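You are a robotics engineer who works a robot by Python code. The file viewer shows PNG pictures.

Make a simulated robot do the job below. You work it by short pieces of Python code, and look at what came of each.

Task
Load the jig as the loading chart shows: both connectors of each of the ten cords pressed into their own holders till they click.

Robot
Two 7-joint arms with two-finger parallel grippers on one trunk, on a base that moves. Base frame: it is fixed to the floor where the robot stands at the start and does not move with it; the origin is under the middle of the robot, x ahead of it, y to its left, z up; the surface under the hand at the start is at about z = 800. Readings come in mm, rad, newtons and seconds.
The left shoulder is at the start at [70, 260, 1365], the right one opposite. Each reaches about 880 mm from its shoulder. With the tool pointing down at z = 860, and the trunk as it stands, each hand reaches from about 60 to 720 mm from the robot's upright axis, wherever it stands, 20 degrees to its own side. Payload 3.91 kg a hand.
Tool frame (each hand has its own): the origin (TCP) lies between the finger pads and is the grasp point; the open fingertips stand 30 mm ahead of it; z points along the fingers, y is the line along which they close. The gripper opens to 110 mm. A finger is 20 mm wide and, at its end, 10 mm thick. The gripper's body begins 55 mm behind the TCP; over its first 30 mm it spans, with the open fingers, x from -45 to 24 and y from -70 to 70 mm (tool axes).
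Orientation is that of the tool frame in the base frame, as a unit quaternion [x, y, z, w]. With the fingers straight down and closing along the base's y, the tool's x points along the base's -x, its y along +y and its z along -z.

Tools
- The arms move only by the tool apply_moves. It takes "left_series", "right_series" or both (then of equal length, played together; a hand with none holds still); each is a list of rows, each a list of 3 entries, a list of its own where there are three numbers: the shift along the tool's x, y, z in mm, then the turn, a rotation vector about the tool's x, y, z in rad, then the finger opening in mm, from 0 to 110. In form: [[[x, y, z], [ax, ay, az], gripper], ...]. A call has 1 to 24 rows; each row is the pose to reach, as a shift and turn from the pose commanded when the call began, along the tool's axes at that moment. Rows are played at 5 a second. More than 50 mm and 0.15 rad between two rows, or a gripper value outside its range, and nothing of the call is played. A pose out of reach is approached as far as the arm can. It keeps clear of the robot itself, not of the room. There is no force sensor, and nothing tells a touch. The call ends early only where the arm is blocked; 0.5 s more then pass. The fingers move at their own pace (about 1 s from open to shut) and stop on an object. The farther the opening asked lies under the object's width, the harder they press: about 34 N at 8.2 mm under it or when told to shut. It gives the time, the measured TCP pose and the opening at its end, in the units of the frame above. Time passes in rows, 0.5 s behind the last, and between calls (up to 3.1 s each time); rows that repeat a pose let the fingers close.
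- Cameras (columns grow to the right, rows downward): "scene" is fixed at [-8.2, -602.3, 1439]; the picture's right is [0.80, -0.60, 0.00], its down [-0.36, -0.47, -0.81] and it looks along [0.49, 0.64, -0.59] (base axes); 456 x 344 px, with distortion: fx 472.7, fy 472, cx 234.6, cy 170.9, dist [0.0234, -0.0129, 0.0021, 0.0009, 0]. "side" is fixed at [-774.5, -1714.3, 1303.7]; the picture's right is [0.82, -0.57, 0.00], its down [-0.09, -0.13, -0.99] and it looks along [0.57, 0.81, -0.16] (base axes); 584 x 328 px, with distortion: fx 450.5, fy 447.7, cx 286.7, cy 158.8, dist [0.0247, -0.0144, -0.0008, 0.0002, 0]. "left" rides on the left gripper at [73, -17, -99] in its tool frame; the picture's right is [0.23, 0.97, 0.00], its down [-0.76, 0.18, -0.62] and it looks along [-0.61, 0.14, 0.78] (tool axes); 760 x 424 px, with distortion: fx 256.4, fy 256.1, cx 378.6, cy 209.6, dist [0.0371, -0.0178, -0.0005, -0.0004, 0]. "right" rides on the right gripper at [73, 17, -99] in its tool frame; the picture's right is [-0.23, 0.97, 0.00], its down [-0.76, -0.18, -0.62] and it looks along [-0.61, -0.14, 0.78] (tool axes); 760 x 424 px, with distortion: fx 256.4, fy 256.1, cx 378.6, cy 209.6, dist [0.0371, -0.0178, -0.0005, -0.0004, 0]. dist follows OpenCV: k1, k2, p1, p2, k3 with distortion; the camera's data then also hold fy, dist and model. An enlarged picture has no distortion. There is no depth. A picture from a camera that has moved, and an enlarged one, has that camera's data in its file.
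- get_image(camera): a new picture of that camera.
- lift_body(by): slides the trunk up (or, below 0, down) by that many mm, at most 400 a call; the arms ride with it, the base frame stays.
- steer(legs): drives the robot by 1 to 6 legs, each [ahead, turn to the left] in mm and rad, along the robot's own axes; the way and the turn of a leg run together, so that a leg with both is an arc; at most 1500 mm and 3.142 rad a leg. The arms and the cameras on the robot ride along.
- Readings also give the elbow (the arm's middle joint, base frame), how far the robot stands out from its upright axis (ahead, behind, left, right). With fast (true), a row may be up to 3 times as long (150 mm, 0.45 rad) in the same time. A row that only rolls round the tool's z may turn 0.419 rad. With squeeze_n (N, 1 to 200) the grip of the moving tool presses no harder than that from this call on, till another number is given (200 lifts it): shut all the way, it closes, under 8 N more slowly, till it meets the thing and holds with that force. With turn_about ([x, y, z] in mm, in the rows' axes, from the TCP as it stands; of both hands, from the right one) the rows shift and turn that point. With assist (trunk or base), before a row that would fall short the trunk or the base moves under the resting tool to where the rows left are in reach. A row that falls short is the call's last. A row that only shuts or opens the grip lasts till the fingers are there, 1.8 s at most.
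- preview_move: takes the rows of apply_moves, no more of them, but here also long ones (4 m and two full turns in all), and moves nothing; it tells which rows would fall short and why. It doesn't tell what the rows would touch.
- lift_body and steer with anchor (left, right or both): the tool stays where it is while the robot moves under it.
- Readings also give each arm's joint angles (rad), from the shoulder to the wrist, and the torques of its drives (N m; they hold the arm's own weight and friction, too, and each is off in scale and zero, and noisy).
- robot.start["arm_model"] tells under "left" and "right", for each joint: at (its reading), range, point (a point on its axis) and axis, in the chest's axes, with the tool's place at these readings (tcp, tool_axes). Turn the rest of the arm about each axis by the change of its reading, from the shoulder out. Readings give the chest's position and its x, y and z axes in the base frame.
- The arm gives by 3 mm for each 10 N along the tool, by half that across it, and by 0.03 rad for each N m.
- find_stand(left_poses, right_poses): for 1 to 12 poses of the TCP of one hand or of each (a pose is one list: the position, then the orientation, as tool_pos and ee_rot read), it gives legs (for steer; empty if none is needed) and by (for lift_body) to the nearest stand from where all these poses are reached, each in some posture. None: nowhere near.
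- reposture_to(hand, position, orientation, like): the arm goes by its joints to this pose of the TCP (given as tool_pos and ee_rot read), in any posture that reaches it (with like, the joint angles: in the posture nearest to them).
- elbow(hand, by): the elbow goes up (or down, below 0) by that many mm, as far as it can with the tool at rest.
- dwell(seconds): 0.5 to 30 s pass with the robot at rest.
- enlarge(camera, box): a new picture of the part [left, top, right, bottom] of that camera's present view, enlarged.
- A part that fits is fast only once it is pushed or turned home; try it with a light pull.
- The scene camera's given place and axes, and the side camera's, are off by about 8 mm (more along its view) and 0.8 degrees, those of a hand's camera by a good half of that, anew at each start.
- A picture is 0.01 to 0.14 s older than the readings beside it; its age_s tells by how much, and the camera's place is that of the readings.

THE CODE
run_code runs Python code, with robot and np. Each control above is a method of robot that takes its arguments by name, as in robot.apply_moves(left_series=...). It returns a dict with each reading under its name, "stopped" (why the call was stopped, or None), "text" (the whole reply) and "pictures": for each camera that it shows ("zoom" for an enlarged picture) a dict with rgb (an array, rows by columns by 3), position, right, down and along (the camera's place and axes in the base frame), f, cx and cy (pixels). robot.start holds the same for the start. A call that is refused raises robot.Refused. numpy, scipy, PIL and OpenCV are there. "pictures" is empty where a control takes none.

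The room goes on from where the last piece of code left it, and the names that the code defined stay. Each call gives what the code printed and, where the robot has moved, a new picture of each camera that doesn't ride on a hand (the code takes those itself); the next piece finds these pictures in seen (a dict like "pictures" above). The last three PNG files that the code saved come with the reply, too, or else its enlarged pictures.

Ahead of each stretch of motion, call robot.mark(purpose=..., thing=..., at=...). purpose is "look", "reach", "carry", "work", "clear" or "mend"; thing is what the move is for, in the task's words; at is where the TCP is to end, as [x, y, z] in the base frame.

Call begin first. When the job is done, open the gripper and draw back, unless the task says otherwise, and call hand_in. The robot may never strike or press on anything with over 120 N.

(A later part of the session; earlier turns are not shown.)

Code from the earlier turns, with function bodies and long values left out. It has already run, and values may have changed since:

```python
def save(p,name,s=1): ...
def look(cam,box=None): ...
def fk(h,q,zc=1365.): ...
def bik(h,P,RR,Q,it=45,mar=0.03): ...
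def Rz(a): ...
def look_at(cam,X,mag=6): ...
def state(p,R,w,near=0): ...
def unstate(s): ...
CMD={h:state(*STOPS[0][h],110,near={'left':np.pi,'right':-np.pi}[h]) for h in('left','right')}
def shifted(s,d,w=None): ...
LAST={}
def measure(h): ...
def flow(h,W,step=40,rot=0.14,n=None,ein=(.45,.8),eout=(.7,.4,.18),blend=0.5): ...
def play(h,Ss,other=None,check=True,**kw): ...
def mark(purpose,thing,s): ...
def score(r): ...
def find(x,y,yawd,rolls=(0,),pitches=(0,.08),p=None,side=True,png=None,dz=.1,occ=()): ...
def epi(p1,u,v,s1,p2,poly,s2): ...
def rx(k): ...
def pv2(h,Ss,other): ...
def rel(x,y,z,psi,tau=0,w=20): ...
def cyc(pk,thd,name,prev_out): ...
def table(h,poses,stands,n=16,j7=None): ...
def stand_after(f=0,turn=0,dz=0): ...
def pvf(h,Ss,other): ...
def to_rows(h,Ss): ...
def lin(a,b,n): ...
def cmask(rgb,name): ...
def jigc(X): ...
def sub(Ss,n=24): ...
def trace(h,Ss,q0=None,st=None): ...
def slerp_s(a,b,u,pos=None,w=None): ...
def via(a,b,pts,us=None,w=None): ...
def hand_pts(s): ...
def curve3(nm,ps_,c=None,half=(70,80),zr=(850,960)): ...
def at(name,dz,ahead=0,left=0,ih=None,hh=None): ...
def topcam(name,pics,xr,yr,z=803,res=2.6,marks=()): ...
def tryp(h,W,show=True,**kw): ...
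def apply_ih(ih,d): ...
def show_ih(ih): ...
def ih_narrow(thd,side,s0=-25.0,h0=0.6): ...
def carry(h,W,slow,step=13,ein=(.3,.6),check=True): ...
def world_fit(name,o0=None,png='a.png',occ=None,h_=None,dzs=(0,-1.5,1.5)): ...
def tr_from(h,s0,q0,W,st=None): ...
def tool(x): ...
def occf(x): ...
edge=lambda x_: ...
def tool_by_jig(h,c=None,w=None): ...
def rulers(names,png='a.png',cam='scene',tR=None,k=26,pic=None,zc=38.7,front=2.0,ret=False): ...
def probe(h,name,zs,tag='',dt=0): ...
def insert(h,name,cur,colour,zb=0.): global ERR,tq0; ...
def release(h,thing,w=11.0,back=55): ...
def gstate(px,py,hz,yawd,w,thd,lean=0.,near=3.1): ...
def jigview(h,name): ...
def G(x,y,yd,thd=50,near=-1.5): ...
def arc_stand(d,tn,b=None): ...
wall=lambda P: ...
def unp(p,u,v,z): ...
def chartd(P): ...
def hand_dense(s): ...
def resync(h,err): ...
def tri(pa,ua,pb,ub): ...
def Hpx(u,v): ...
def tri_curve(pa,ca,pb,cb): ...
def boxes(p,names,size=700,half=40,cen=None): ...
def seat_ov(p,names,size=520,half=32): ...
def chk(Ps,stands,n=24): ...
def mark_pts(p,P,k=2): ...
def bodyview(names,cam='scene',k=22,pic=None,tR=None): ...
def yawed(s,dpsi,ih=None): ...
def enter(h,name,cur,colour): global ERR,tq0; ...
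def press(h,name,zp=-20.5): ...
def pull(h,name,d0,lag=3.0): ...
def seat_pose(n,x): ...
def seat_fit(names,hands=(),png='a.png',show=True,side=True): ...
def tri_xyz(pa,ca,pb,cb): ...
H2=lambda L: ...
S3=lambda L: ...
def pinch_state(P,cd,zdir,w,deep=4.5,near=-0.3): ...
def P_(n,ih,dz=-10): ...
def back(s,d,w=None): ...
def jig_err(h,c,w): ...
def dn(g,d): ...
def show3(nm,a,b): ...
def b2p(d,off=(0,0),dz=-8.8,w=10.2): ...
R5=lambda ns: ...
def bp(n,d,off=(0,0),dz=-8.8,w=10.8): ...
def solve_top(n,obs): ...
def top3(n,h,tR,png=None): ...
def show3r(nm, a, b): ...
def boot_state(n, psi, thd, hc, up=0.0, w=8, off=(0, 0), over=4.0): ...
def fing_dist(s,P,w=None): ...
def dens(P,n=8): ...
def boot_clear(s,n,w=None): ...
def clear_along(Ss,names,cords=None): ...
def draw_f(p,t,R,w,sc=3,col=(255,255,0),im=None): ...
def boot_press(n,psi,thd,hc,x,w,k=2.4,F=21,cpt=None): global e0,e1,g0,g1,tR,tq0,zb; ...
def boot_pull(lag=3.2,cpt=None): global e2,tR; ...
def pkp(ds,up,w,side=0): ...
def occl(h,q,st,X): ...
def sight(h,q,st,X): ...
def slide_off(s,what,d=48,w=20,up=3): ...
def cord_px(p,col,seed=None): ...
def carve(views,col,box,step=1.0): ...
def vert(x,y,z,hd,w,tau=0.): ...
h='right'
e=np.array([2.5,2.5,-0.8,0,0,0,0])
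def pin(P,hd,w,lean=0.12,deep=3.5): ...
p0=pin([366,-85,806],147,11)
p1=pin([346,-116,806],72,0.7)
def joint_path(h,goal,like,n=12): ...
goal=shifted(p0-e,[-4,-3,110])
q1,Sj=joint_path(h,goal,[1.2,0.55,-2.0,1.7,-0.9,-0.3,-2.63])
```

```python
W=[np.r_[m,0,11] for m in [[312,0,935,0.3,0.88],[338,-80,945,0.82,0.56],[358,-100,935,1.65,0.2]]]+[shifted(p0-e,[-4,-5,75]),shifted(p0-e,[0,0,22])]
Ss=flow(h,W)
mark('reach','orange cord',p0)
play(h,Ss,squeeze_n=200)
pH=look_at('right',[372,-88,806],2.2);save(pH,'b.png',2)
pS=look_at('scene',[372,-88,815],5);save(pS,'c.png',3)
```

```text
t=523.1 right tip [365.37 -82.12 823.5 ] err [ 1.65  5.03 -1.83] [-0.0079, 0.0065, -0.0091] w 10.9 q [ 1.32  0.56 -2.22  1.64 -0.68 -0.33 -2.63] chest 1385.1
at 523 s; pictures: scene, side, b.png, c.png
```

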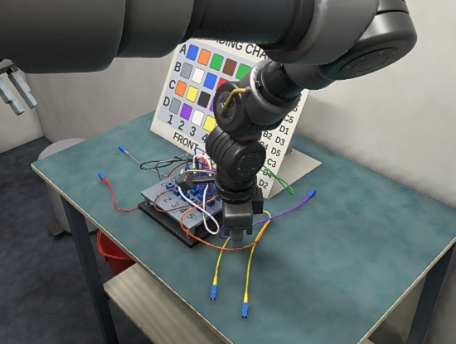

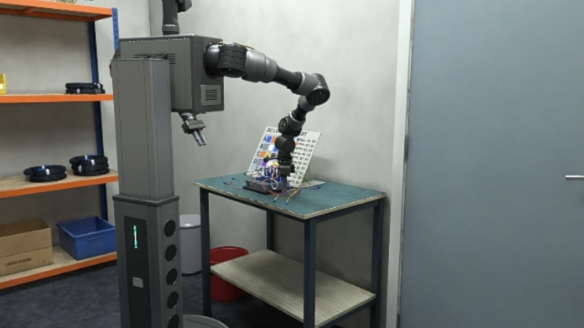

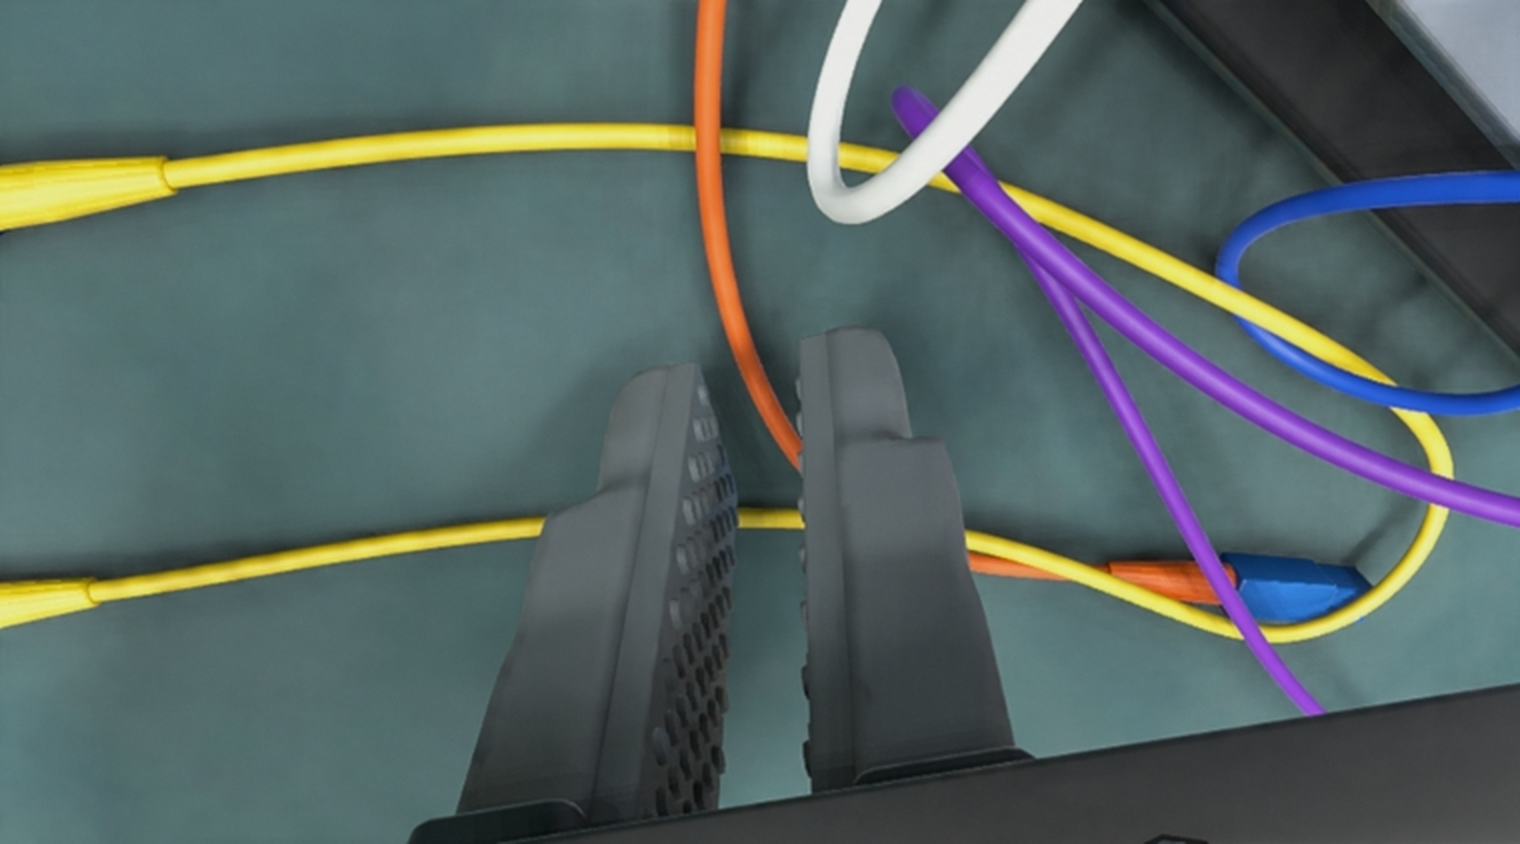

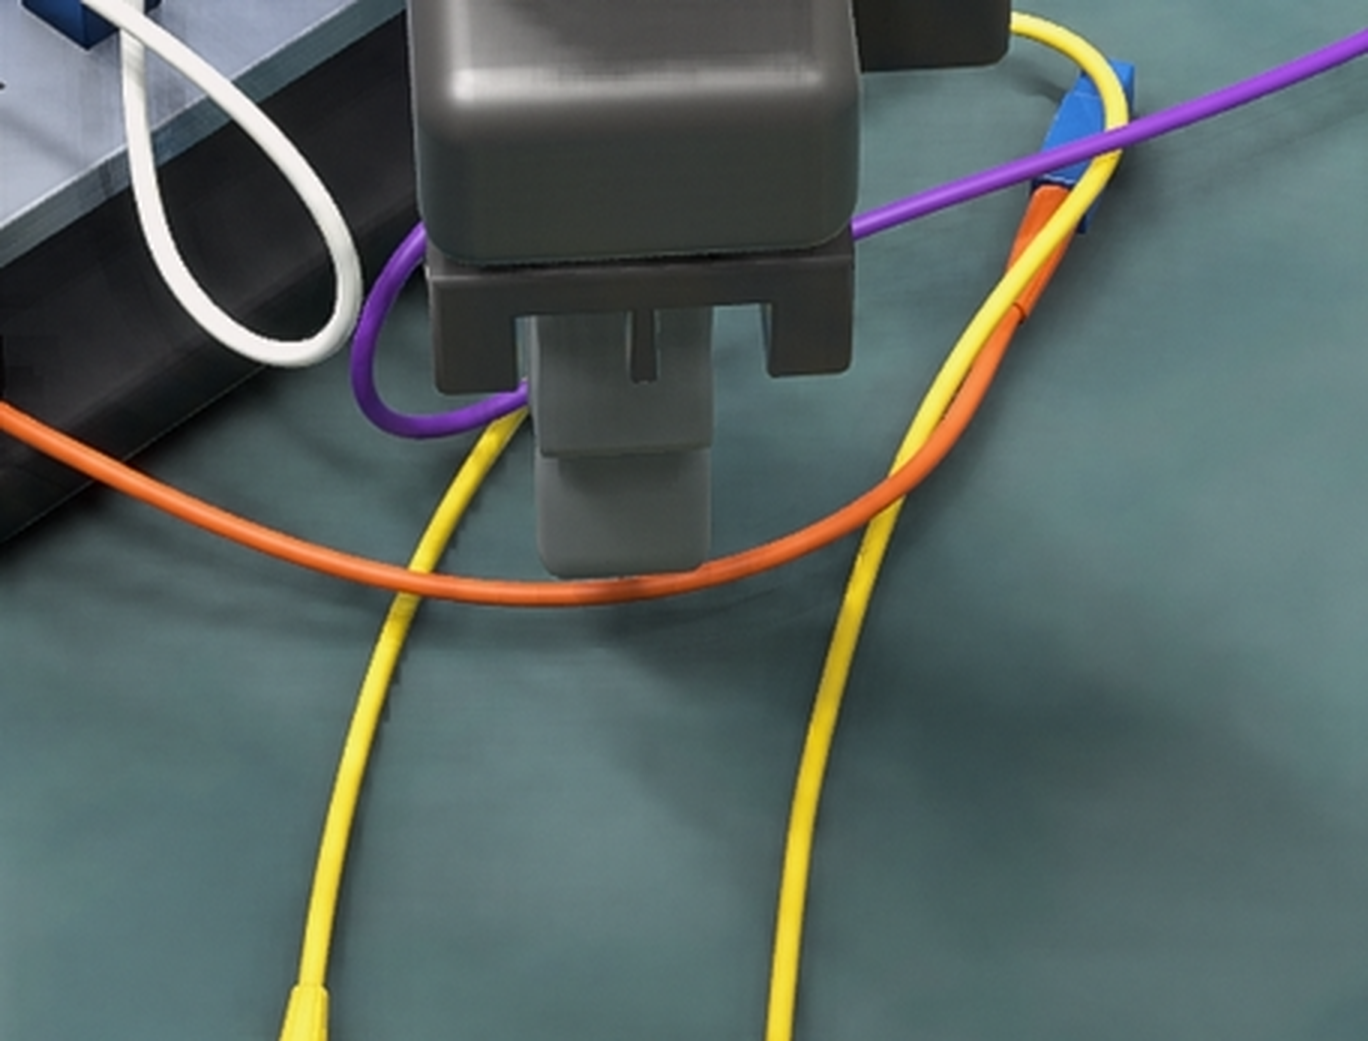

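```python
Oc=show3r('orange',[(708,140),(712,220),(725,290),(750,370),(790,445)],[(200,510),(330,565),(420,585),(560,595),(680,582),(790,545),(880,495),(950,425)]);print(np.round(Oc,1))
t,R=measure(h);print(np.round((Oc-t)@R,1))
```

```text
orange [[3.77, 8.02, -52.12, 0.07], [3.52, 8.35, -52.97, 0.07], [3.24, 8.63, -53.94, 0.12], [2.84, 8.95, -54.52, 0.05], [2.36, 9.22, -54.48, 0.09]]
[[341.8 -64.4 806.5]
 [348.7 -71.4 805.6]
 [356.3 -77.4 804.7]
 [366.7 -83.7 804.1]
 [379.1 -88.6 804.1]]
[[ 29.3  -0.5  47.3]
 [ 19.7  -2.6  47.8]
 [ 10.1  -3.5  48.6]
 [ -2.1  -3.1  49.2]
 [-15.1  -0.3  49.4]]
at 523 s; pictures: none, as the robot has not moved
```

```python
tg=shifted(CMD[h],R@[0,-2.4,21.4])
a=CMD[h].copy()
play(h,[a+(tg-a)*u for u in(.35,.75,.95,1)]+[shifted(tg,0,0.7)],check=False)
def turned(s,dpsi,piv,d=(0,0,0)):
    t,R=unstate(s);M=Rz(dpsi);o=state(np.array(piv)+M@(t-piv)+d,M@R,s[6],s[3]+dpsi);return o
if LAST['right_gripper_width']>0.85:
    s=CMD[h].copy();pv_=s[:3].copy()
    W=[turned(s,-0.35,pv_,(-3,-5,3.5)),turned(s,-0.7,pv_,(-10,-15,3.5))]
    mark('carry','orange cord out from under the yellow',W[-1])
    play(h,flow(h,W,step=12,rot=0.11,eout=(.6,.3)))
pS=look_at('scene',[400,-110,810],3.5);save(pS,'c.png',3)
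pH=look('right');save(pH,'b.png',1.8)
```

```text
t=524.7 right tip [365.82 -82.18 803.27] err [ 2.01  4.59 -0.53] [0.0007, 0.0083, -0.0089] w 1.2 q [ 1.27  0.53 -2.23  1.57 -0.64 -0.31 -2.67] chest 1385.1
t=526.8 right tip [355.95 -96.87 807.22] err [ 2.14  4.9  -0.07] [-0.0001, 0.0104, -0.0067] w 1.2 q [ 1.21  0.57 -2.1   1.63 -0.8  -0.46 -1.96] chest 1385.1
at 527 s; pictures: scene, side, c.png, b.png
```

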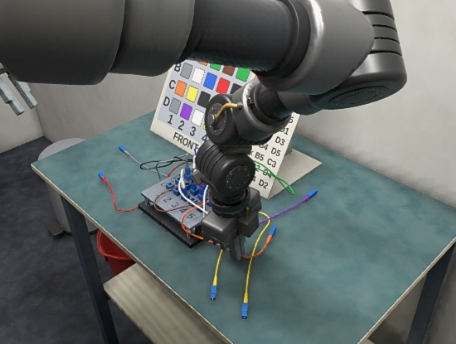

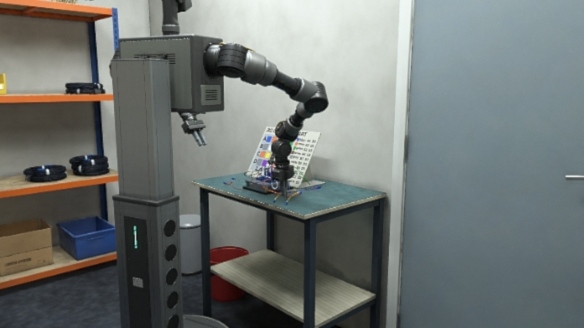

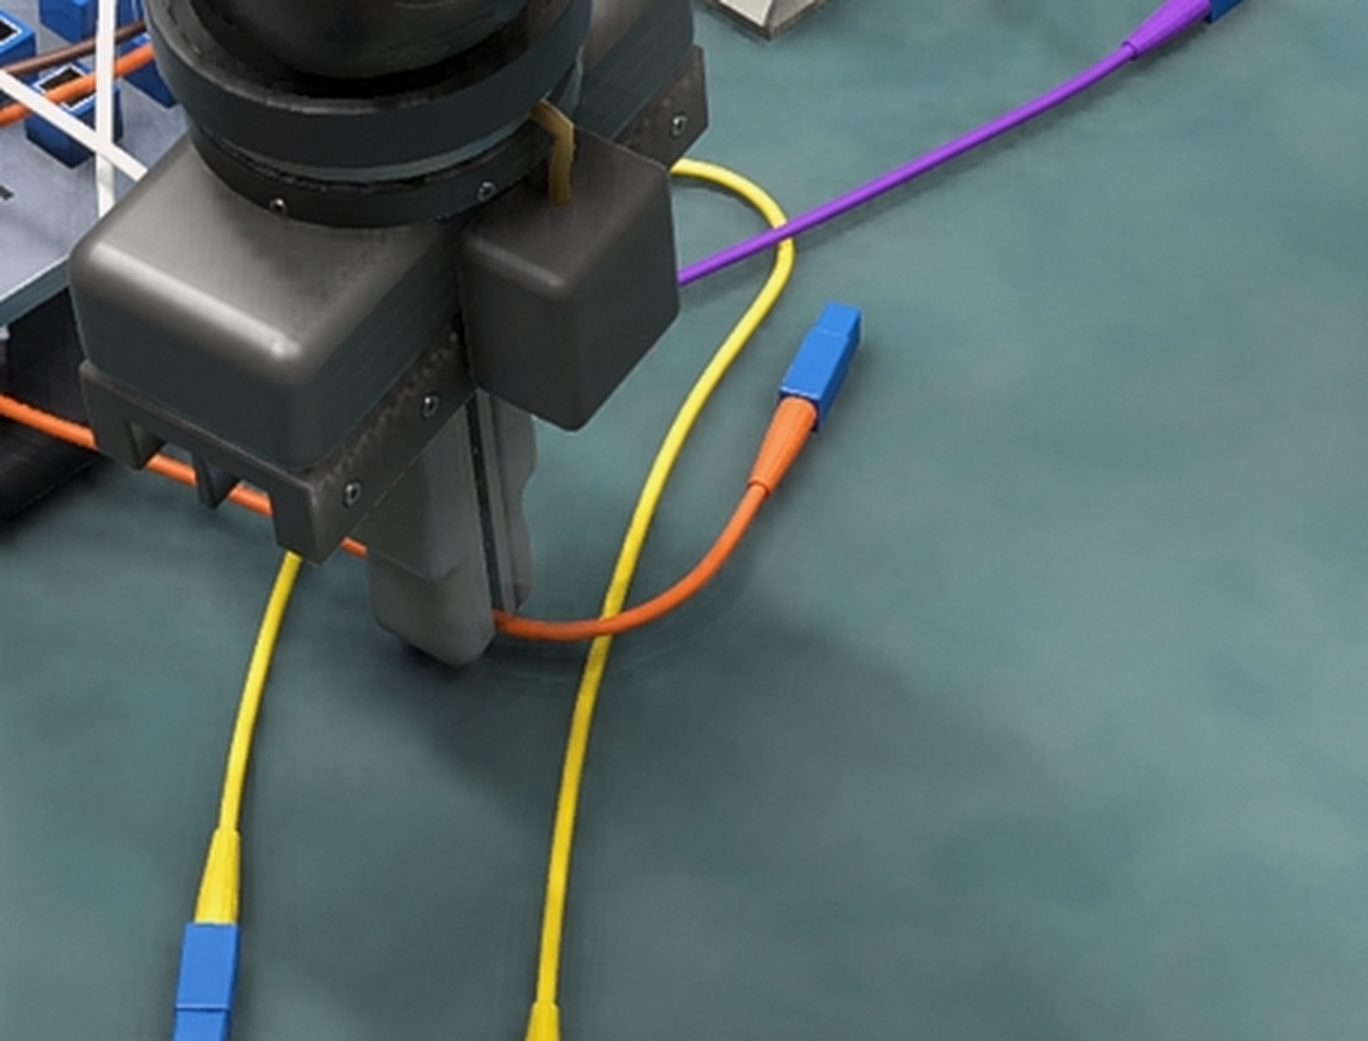

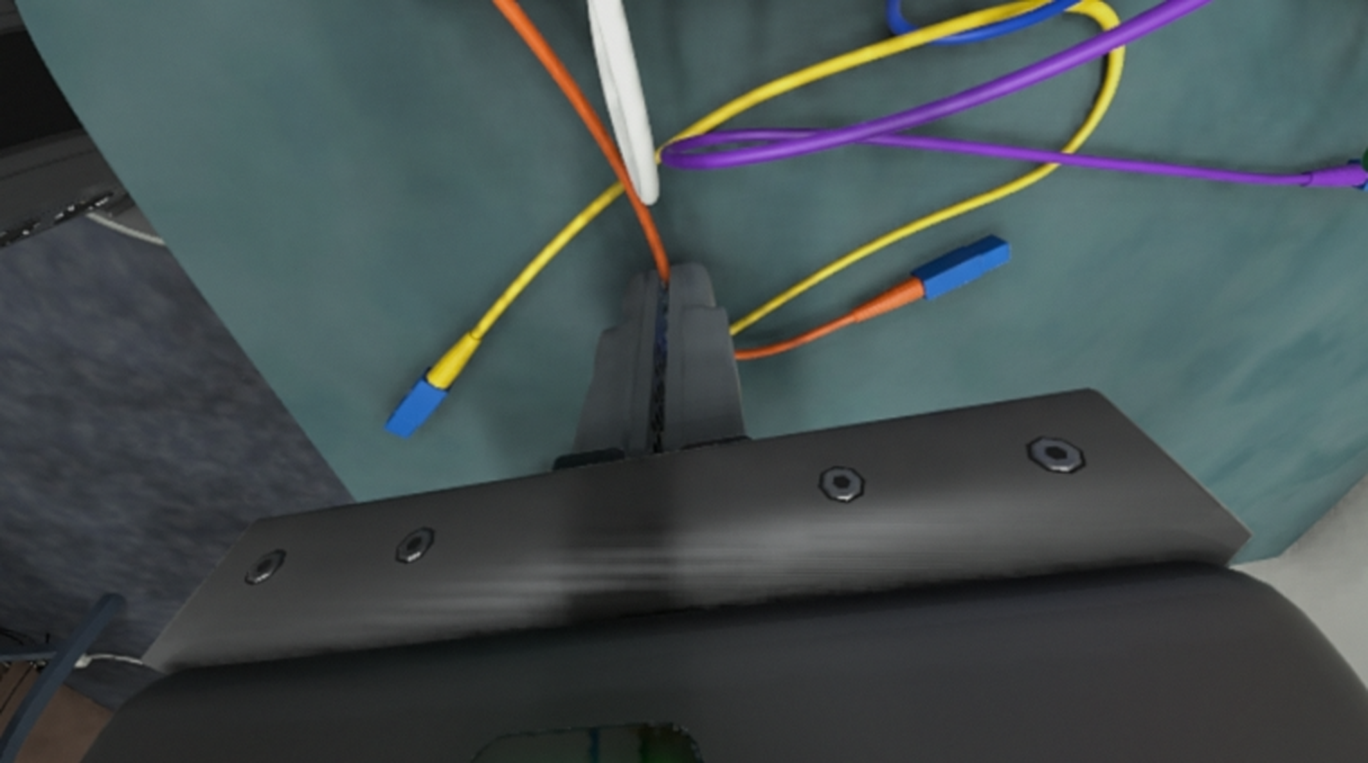

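```python
xo,pso=find(452,-88,28,rolls=(0,1.57),png='a.png',side=False)
s=CMD[h].copy();pv_=s[:3].copy()
W=[turned(s,-0.2,pv_,(-1,-3,16)),turned(s,-0.6,pv_,(-3,-9,22)),turned(s,-0.8,pv_,(-4,-13,10)),turned(s,-0.8,pv_,(-4,-14,-1))]
mark('carry','orange cord out from under the yellow',W[-1])
play(h,flow(h,W,step=11,rot=0.11,eout=(.6,.3)))
pS=look_at('scene',[400,-140,810],3.5);save(pS,'c.png',3)
```

```text
conn [461.11 -81.87] yaw 30.6 dz 0.0 pitch 0.4 roll 89.6 [142] 0.34
t=529.3 right tip [ 352.33 -110.98  805.91] err [ 2.51  4.79 -0.39] [-0.003, 0.008, 0.005] w 1.2 q [ 1.14  0.56 -1.96  1.6  -1.   -0.49 -1.14] chest 1384.8
at 529 s; pictures: scene, side, a.png, c.png
```

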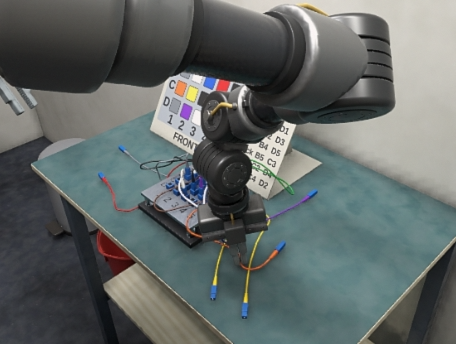

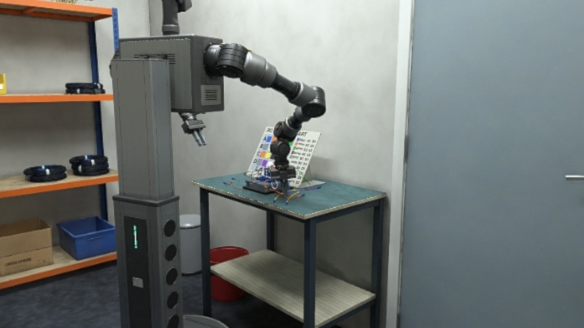

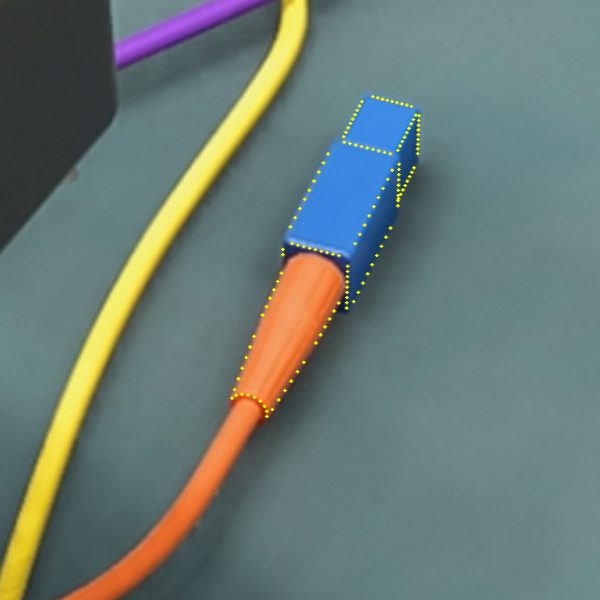

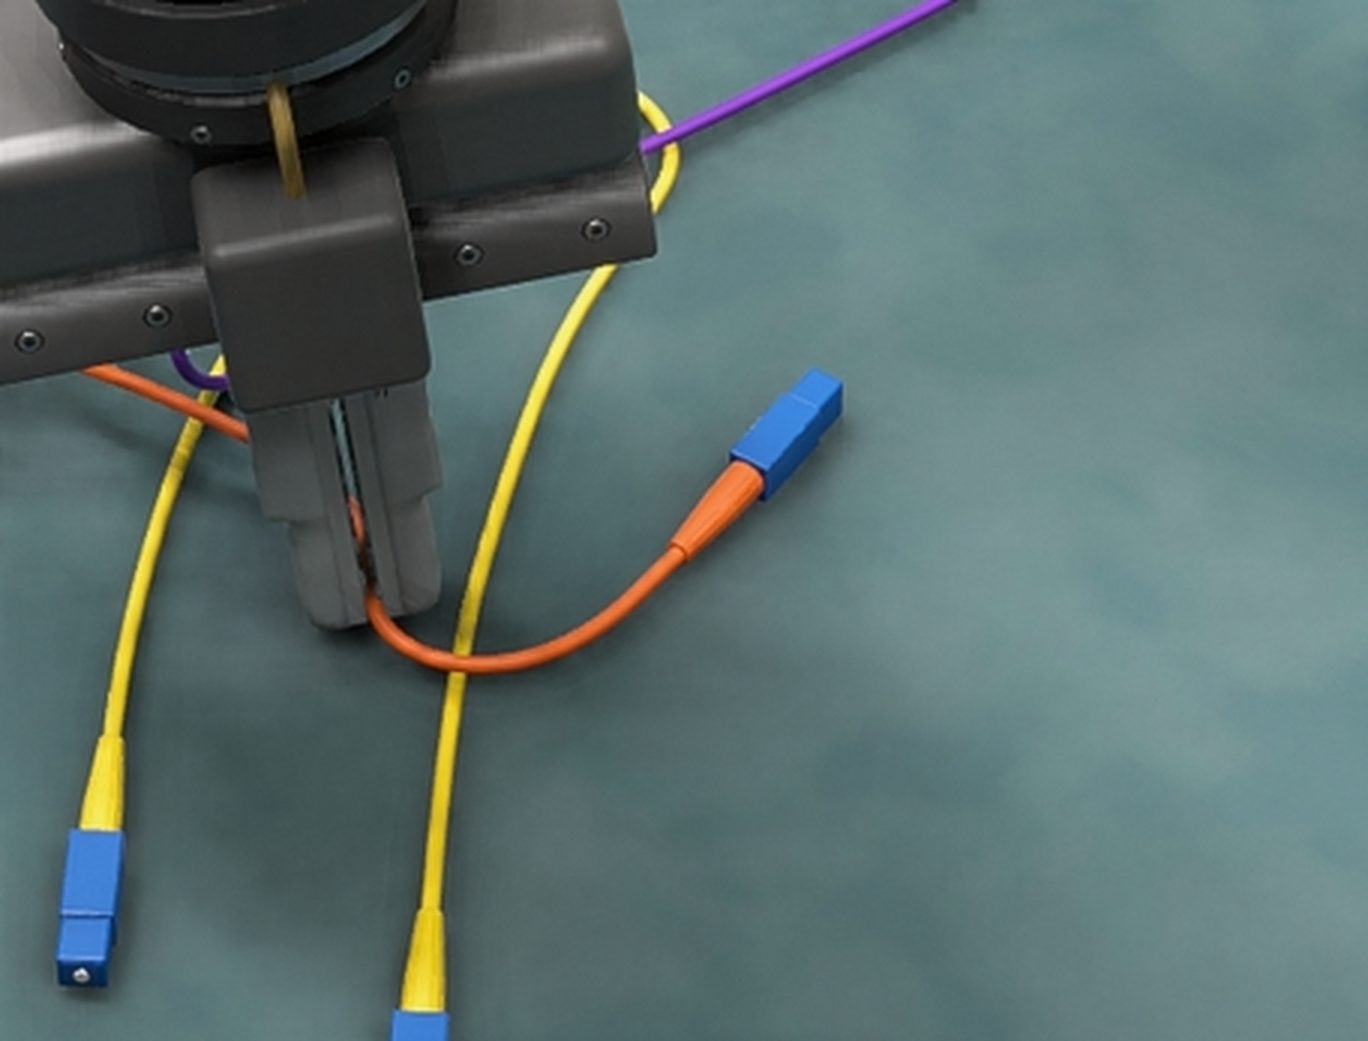

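```python
e=np.array([2.3,4.0,-0.5,0,0,0,0])
def pc(P,hd,lean=0.): s=pin(P,hd+180,0.7,lean,2.3);s[3]=np.radians(hd+180)+((s[3]-np.radians(hd+180)+np.pi)%(2*np.pi)-np.pi);return s-e
print(CMD[h],pc([352,-111,808],-119,.12))
W1=[pc([343,-106,845],-122,.1),pc([322,-88,895],-135,.05),pc([295,-68,922],-160,0)]
W2=[pc([255,-20,925],-205),pc([244,45,905],-255,-.08),pc([246,82,865],-282,-.12),pc([246,86,815],-285,-.12),pc([243,35,805],-280,-.12)]
Ss=tryp(h,W1+W2,step=25);print(np.round(trace(h,Ss)[::3],2))
mark('carry','orange connector to the left hand\'s side',W2[-1])
play(h,flow(h,W1,step=25,ein=(.4,.8)))
pS=look_at('scene',[330,-60,860],2.6);save(pS,'c.png',3)
pD=look_at('side',[330,-60,860],5);save(pD,'b.png',2.2)
```

```text
[ 349.81 -115.77  806.29    1.07    0.     -0.12    0.7 ] [ 349.94 -115.13  806.22    1.06   -0.     -0.12    0.7 ]
28 ok q3 max -1.69 j5 min -1.46 j6 min -0.66 j2 min 0.08 end [ 0.99  0.19 -1.76  1.5  -1.27 -0.66  1.95]
[[ 1.15  0.57 -1.95  1.64 -1.04 -0.49 -1.1   0.  ]
 [ 1.24  0.58 -1.86  1.82 -1.22 -0.43 -0.7   0.  ]
 [ 1.26  0.56 -1.79  1.93 -1.31 -0.38 -0.16  0.  ]
 [ 1.24  0.5  -1.75  1.96 -1.37 -0.39  0.36  0.  ]
 [ 1.22  0.42 -1.72  1.94 -1.41 -0.41  0.84  0.  ]
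 [ 1.19  0.34 -1.7   1.89 -1.43 -0.45  1.28  0.  ]
 [ 1.16  0.24 -1.69  1.78 -1.45 -0.51  1.7   0.  ]
 [ 1.1   0.13 -1.69  1.57 -1.45 -0.56  2.03  0.  ]
 [ 1.    0.11 -1.73  1.4  -1.29 -0.63  1.98  0.  ]
 [ 0.99  0.19 -1.76  1.5  -1.27 -0.66  1.95  0.  ]]
t=531.7 right tip [295.   -69.26 920.14] err [ 2.3   2.74 -0.06] [-0.0014, 0.0038, 0.0067] w 1.2 q [ 1.34  0.55 -1.9   1.96 -1.22 -0.35 -0.04] chest 1383.8
at 532 s; pictures: scene, side, c.png, b.png
```

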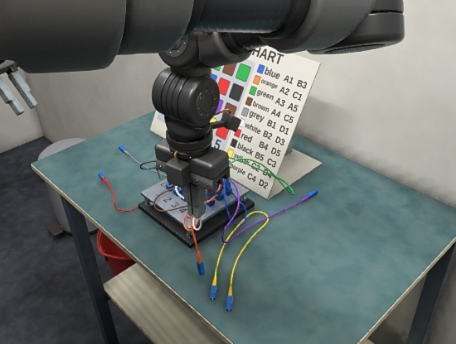

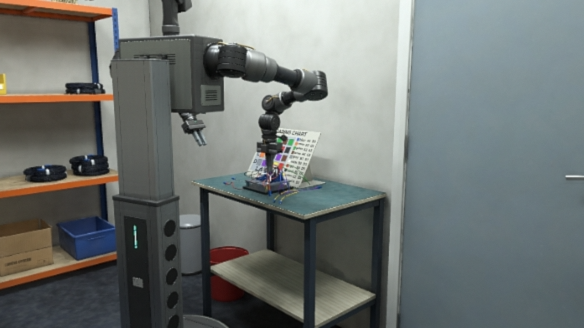

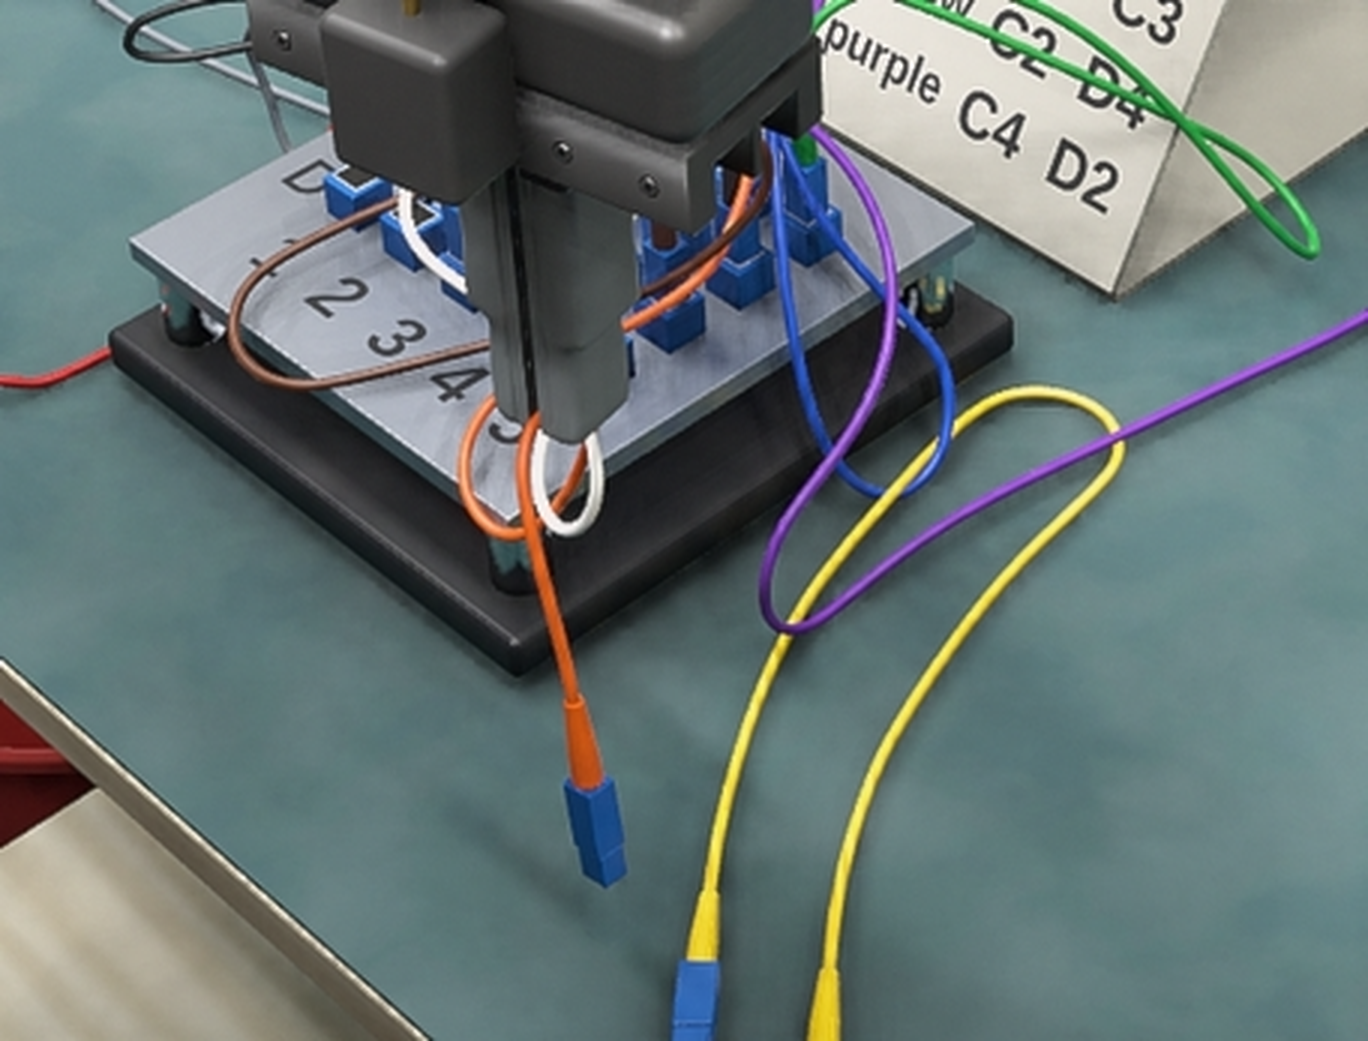

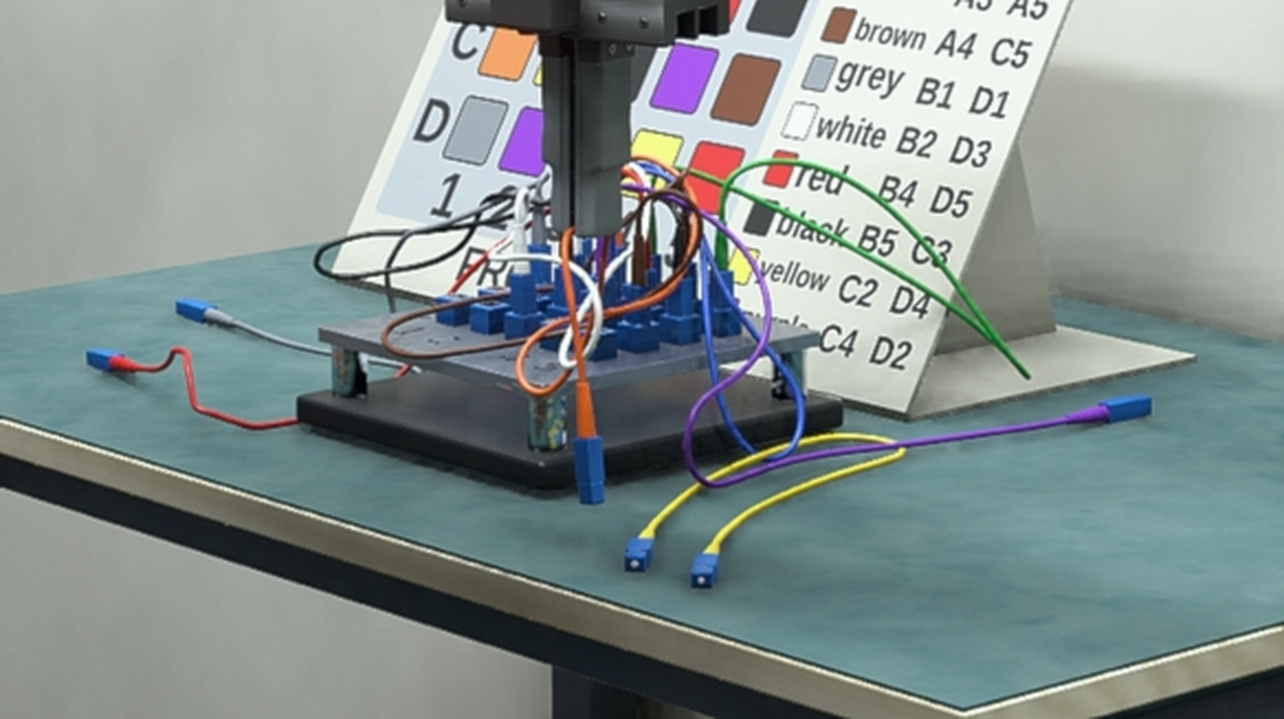

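```python
import inspect
pS=look('scene');pH=look('right');pD=look('side')
save(pS,'a.png',3);save(pH,'b.png',2)
save(look_at('scene',[300,-50,850],3),'c.png',2)
```

```text
at 532 s; pictures: a.png, b.png, c.png
```

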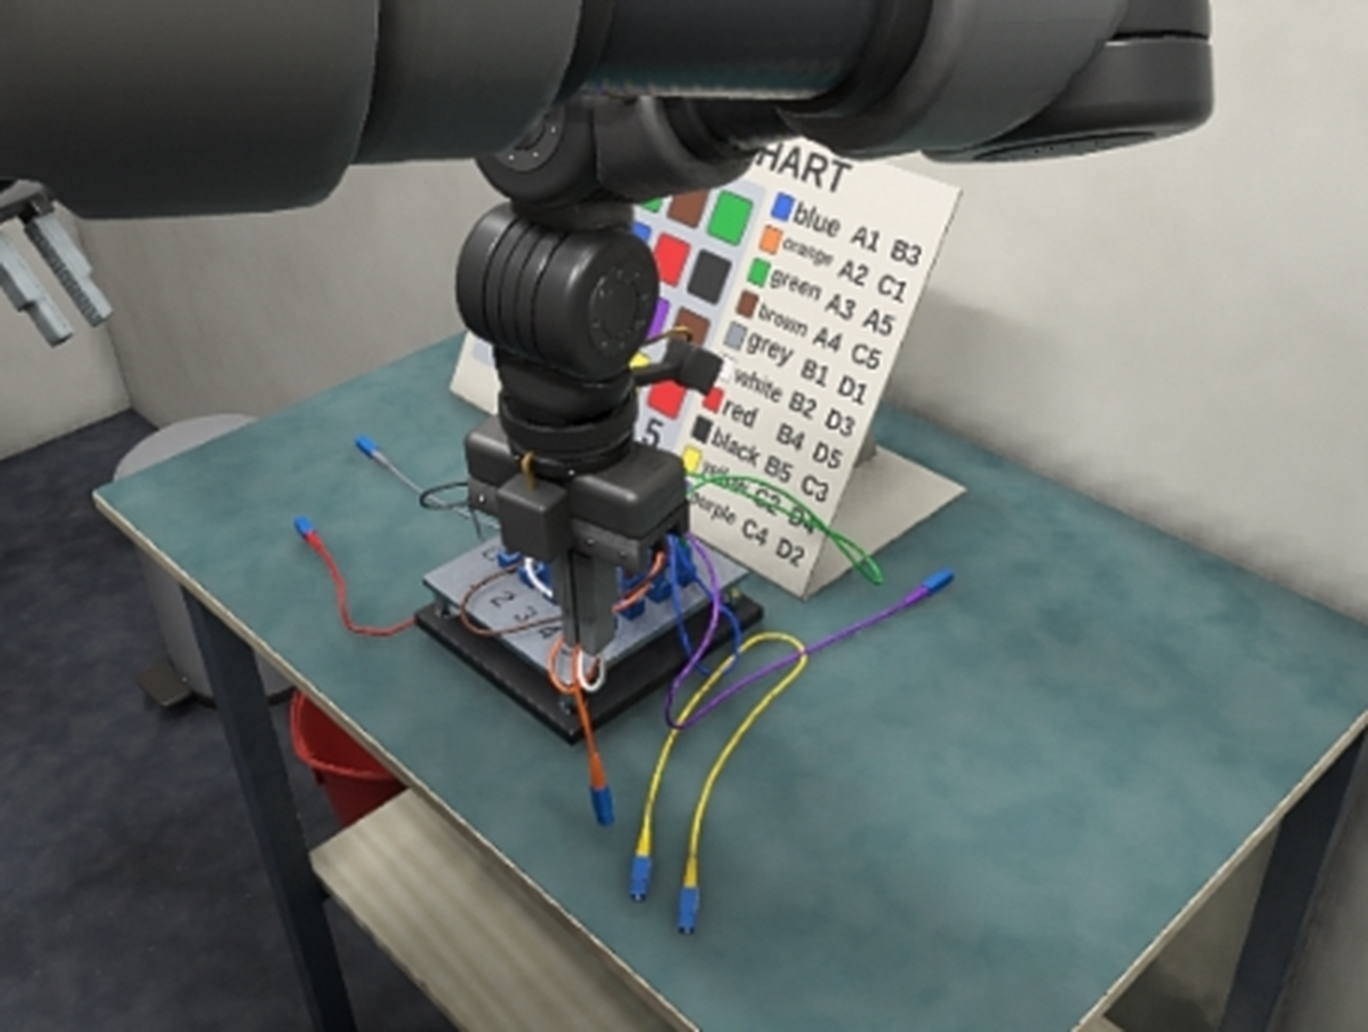

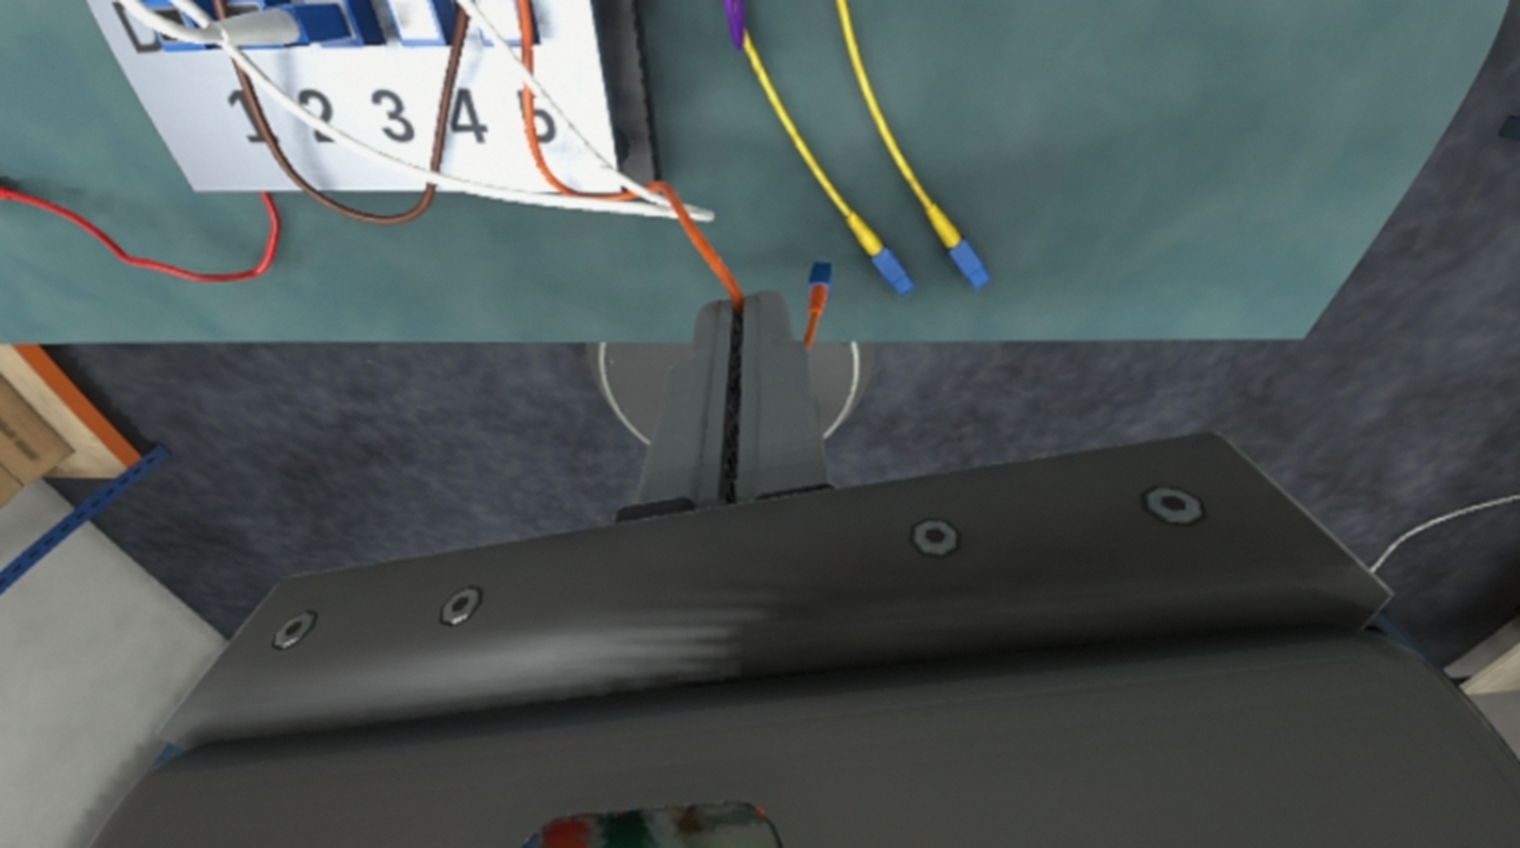

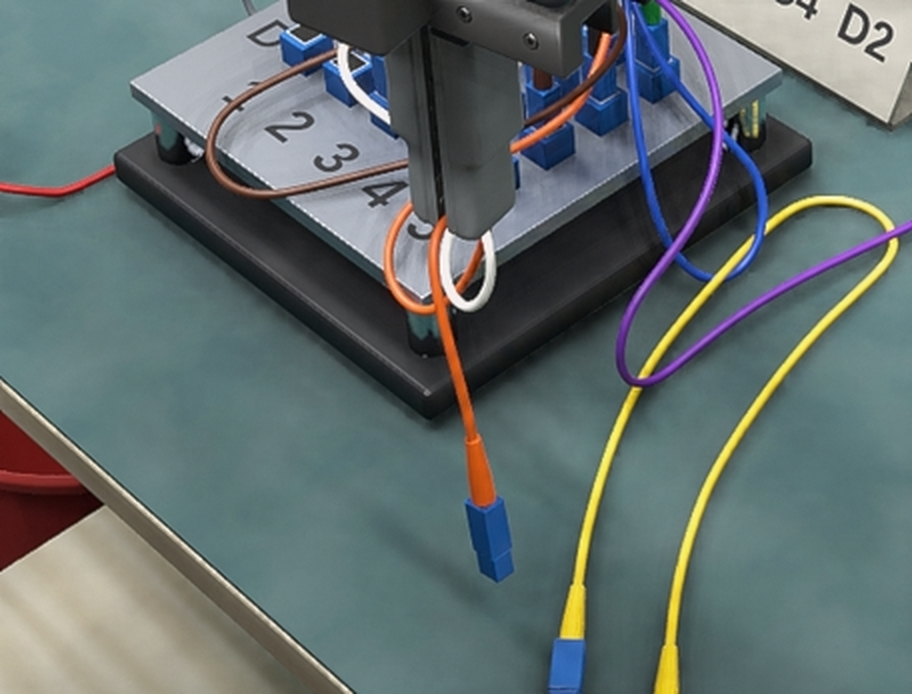

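```python
save(look('right',[220,0,400,130]),'a.png',2)
save(look_at('scene',[290,-45,890],6),'b.png',2)
save(look_at('side',[300,-10,880],6),'c.png',2)
```

```text
at 532 s; pictures: a.png, b.png, c.png
```

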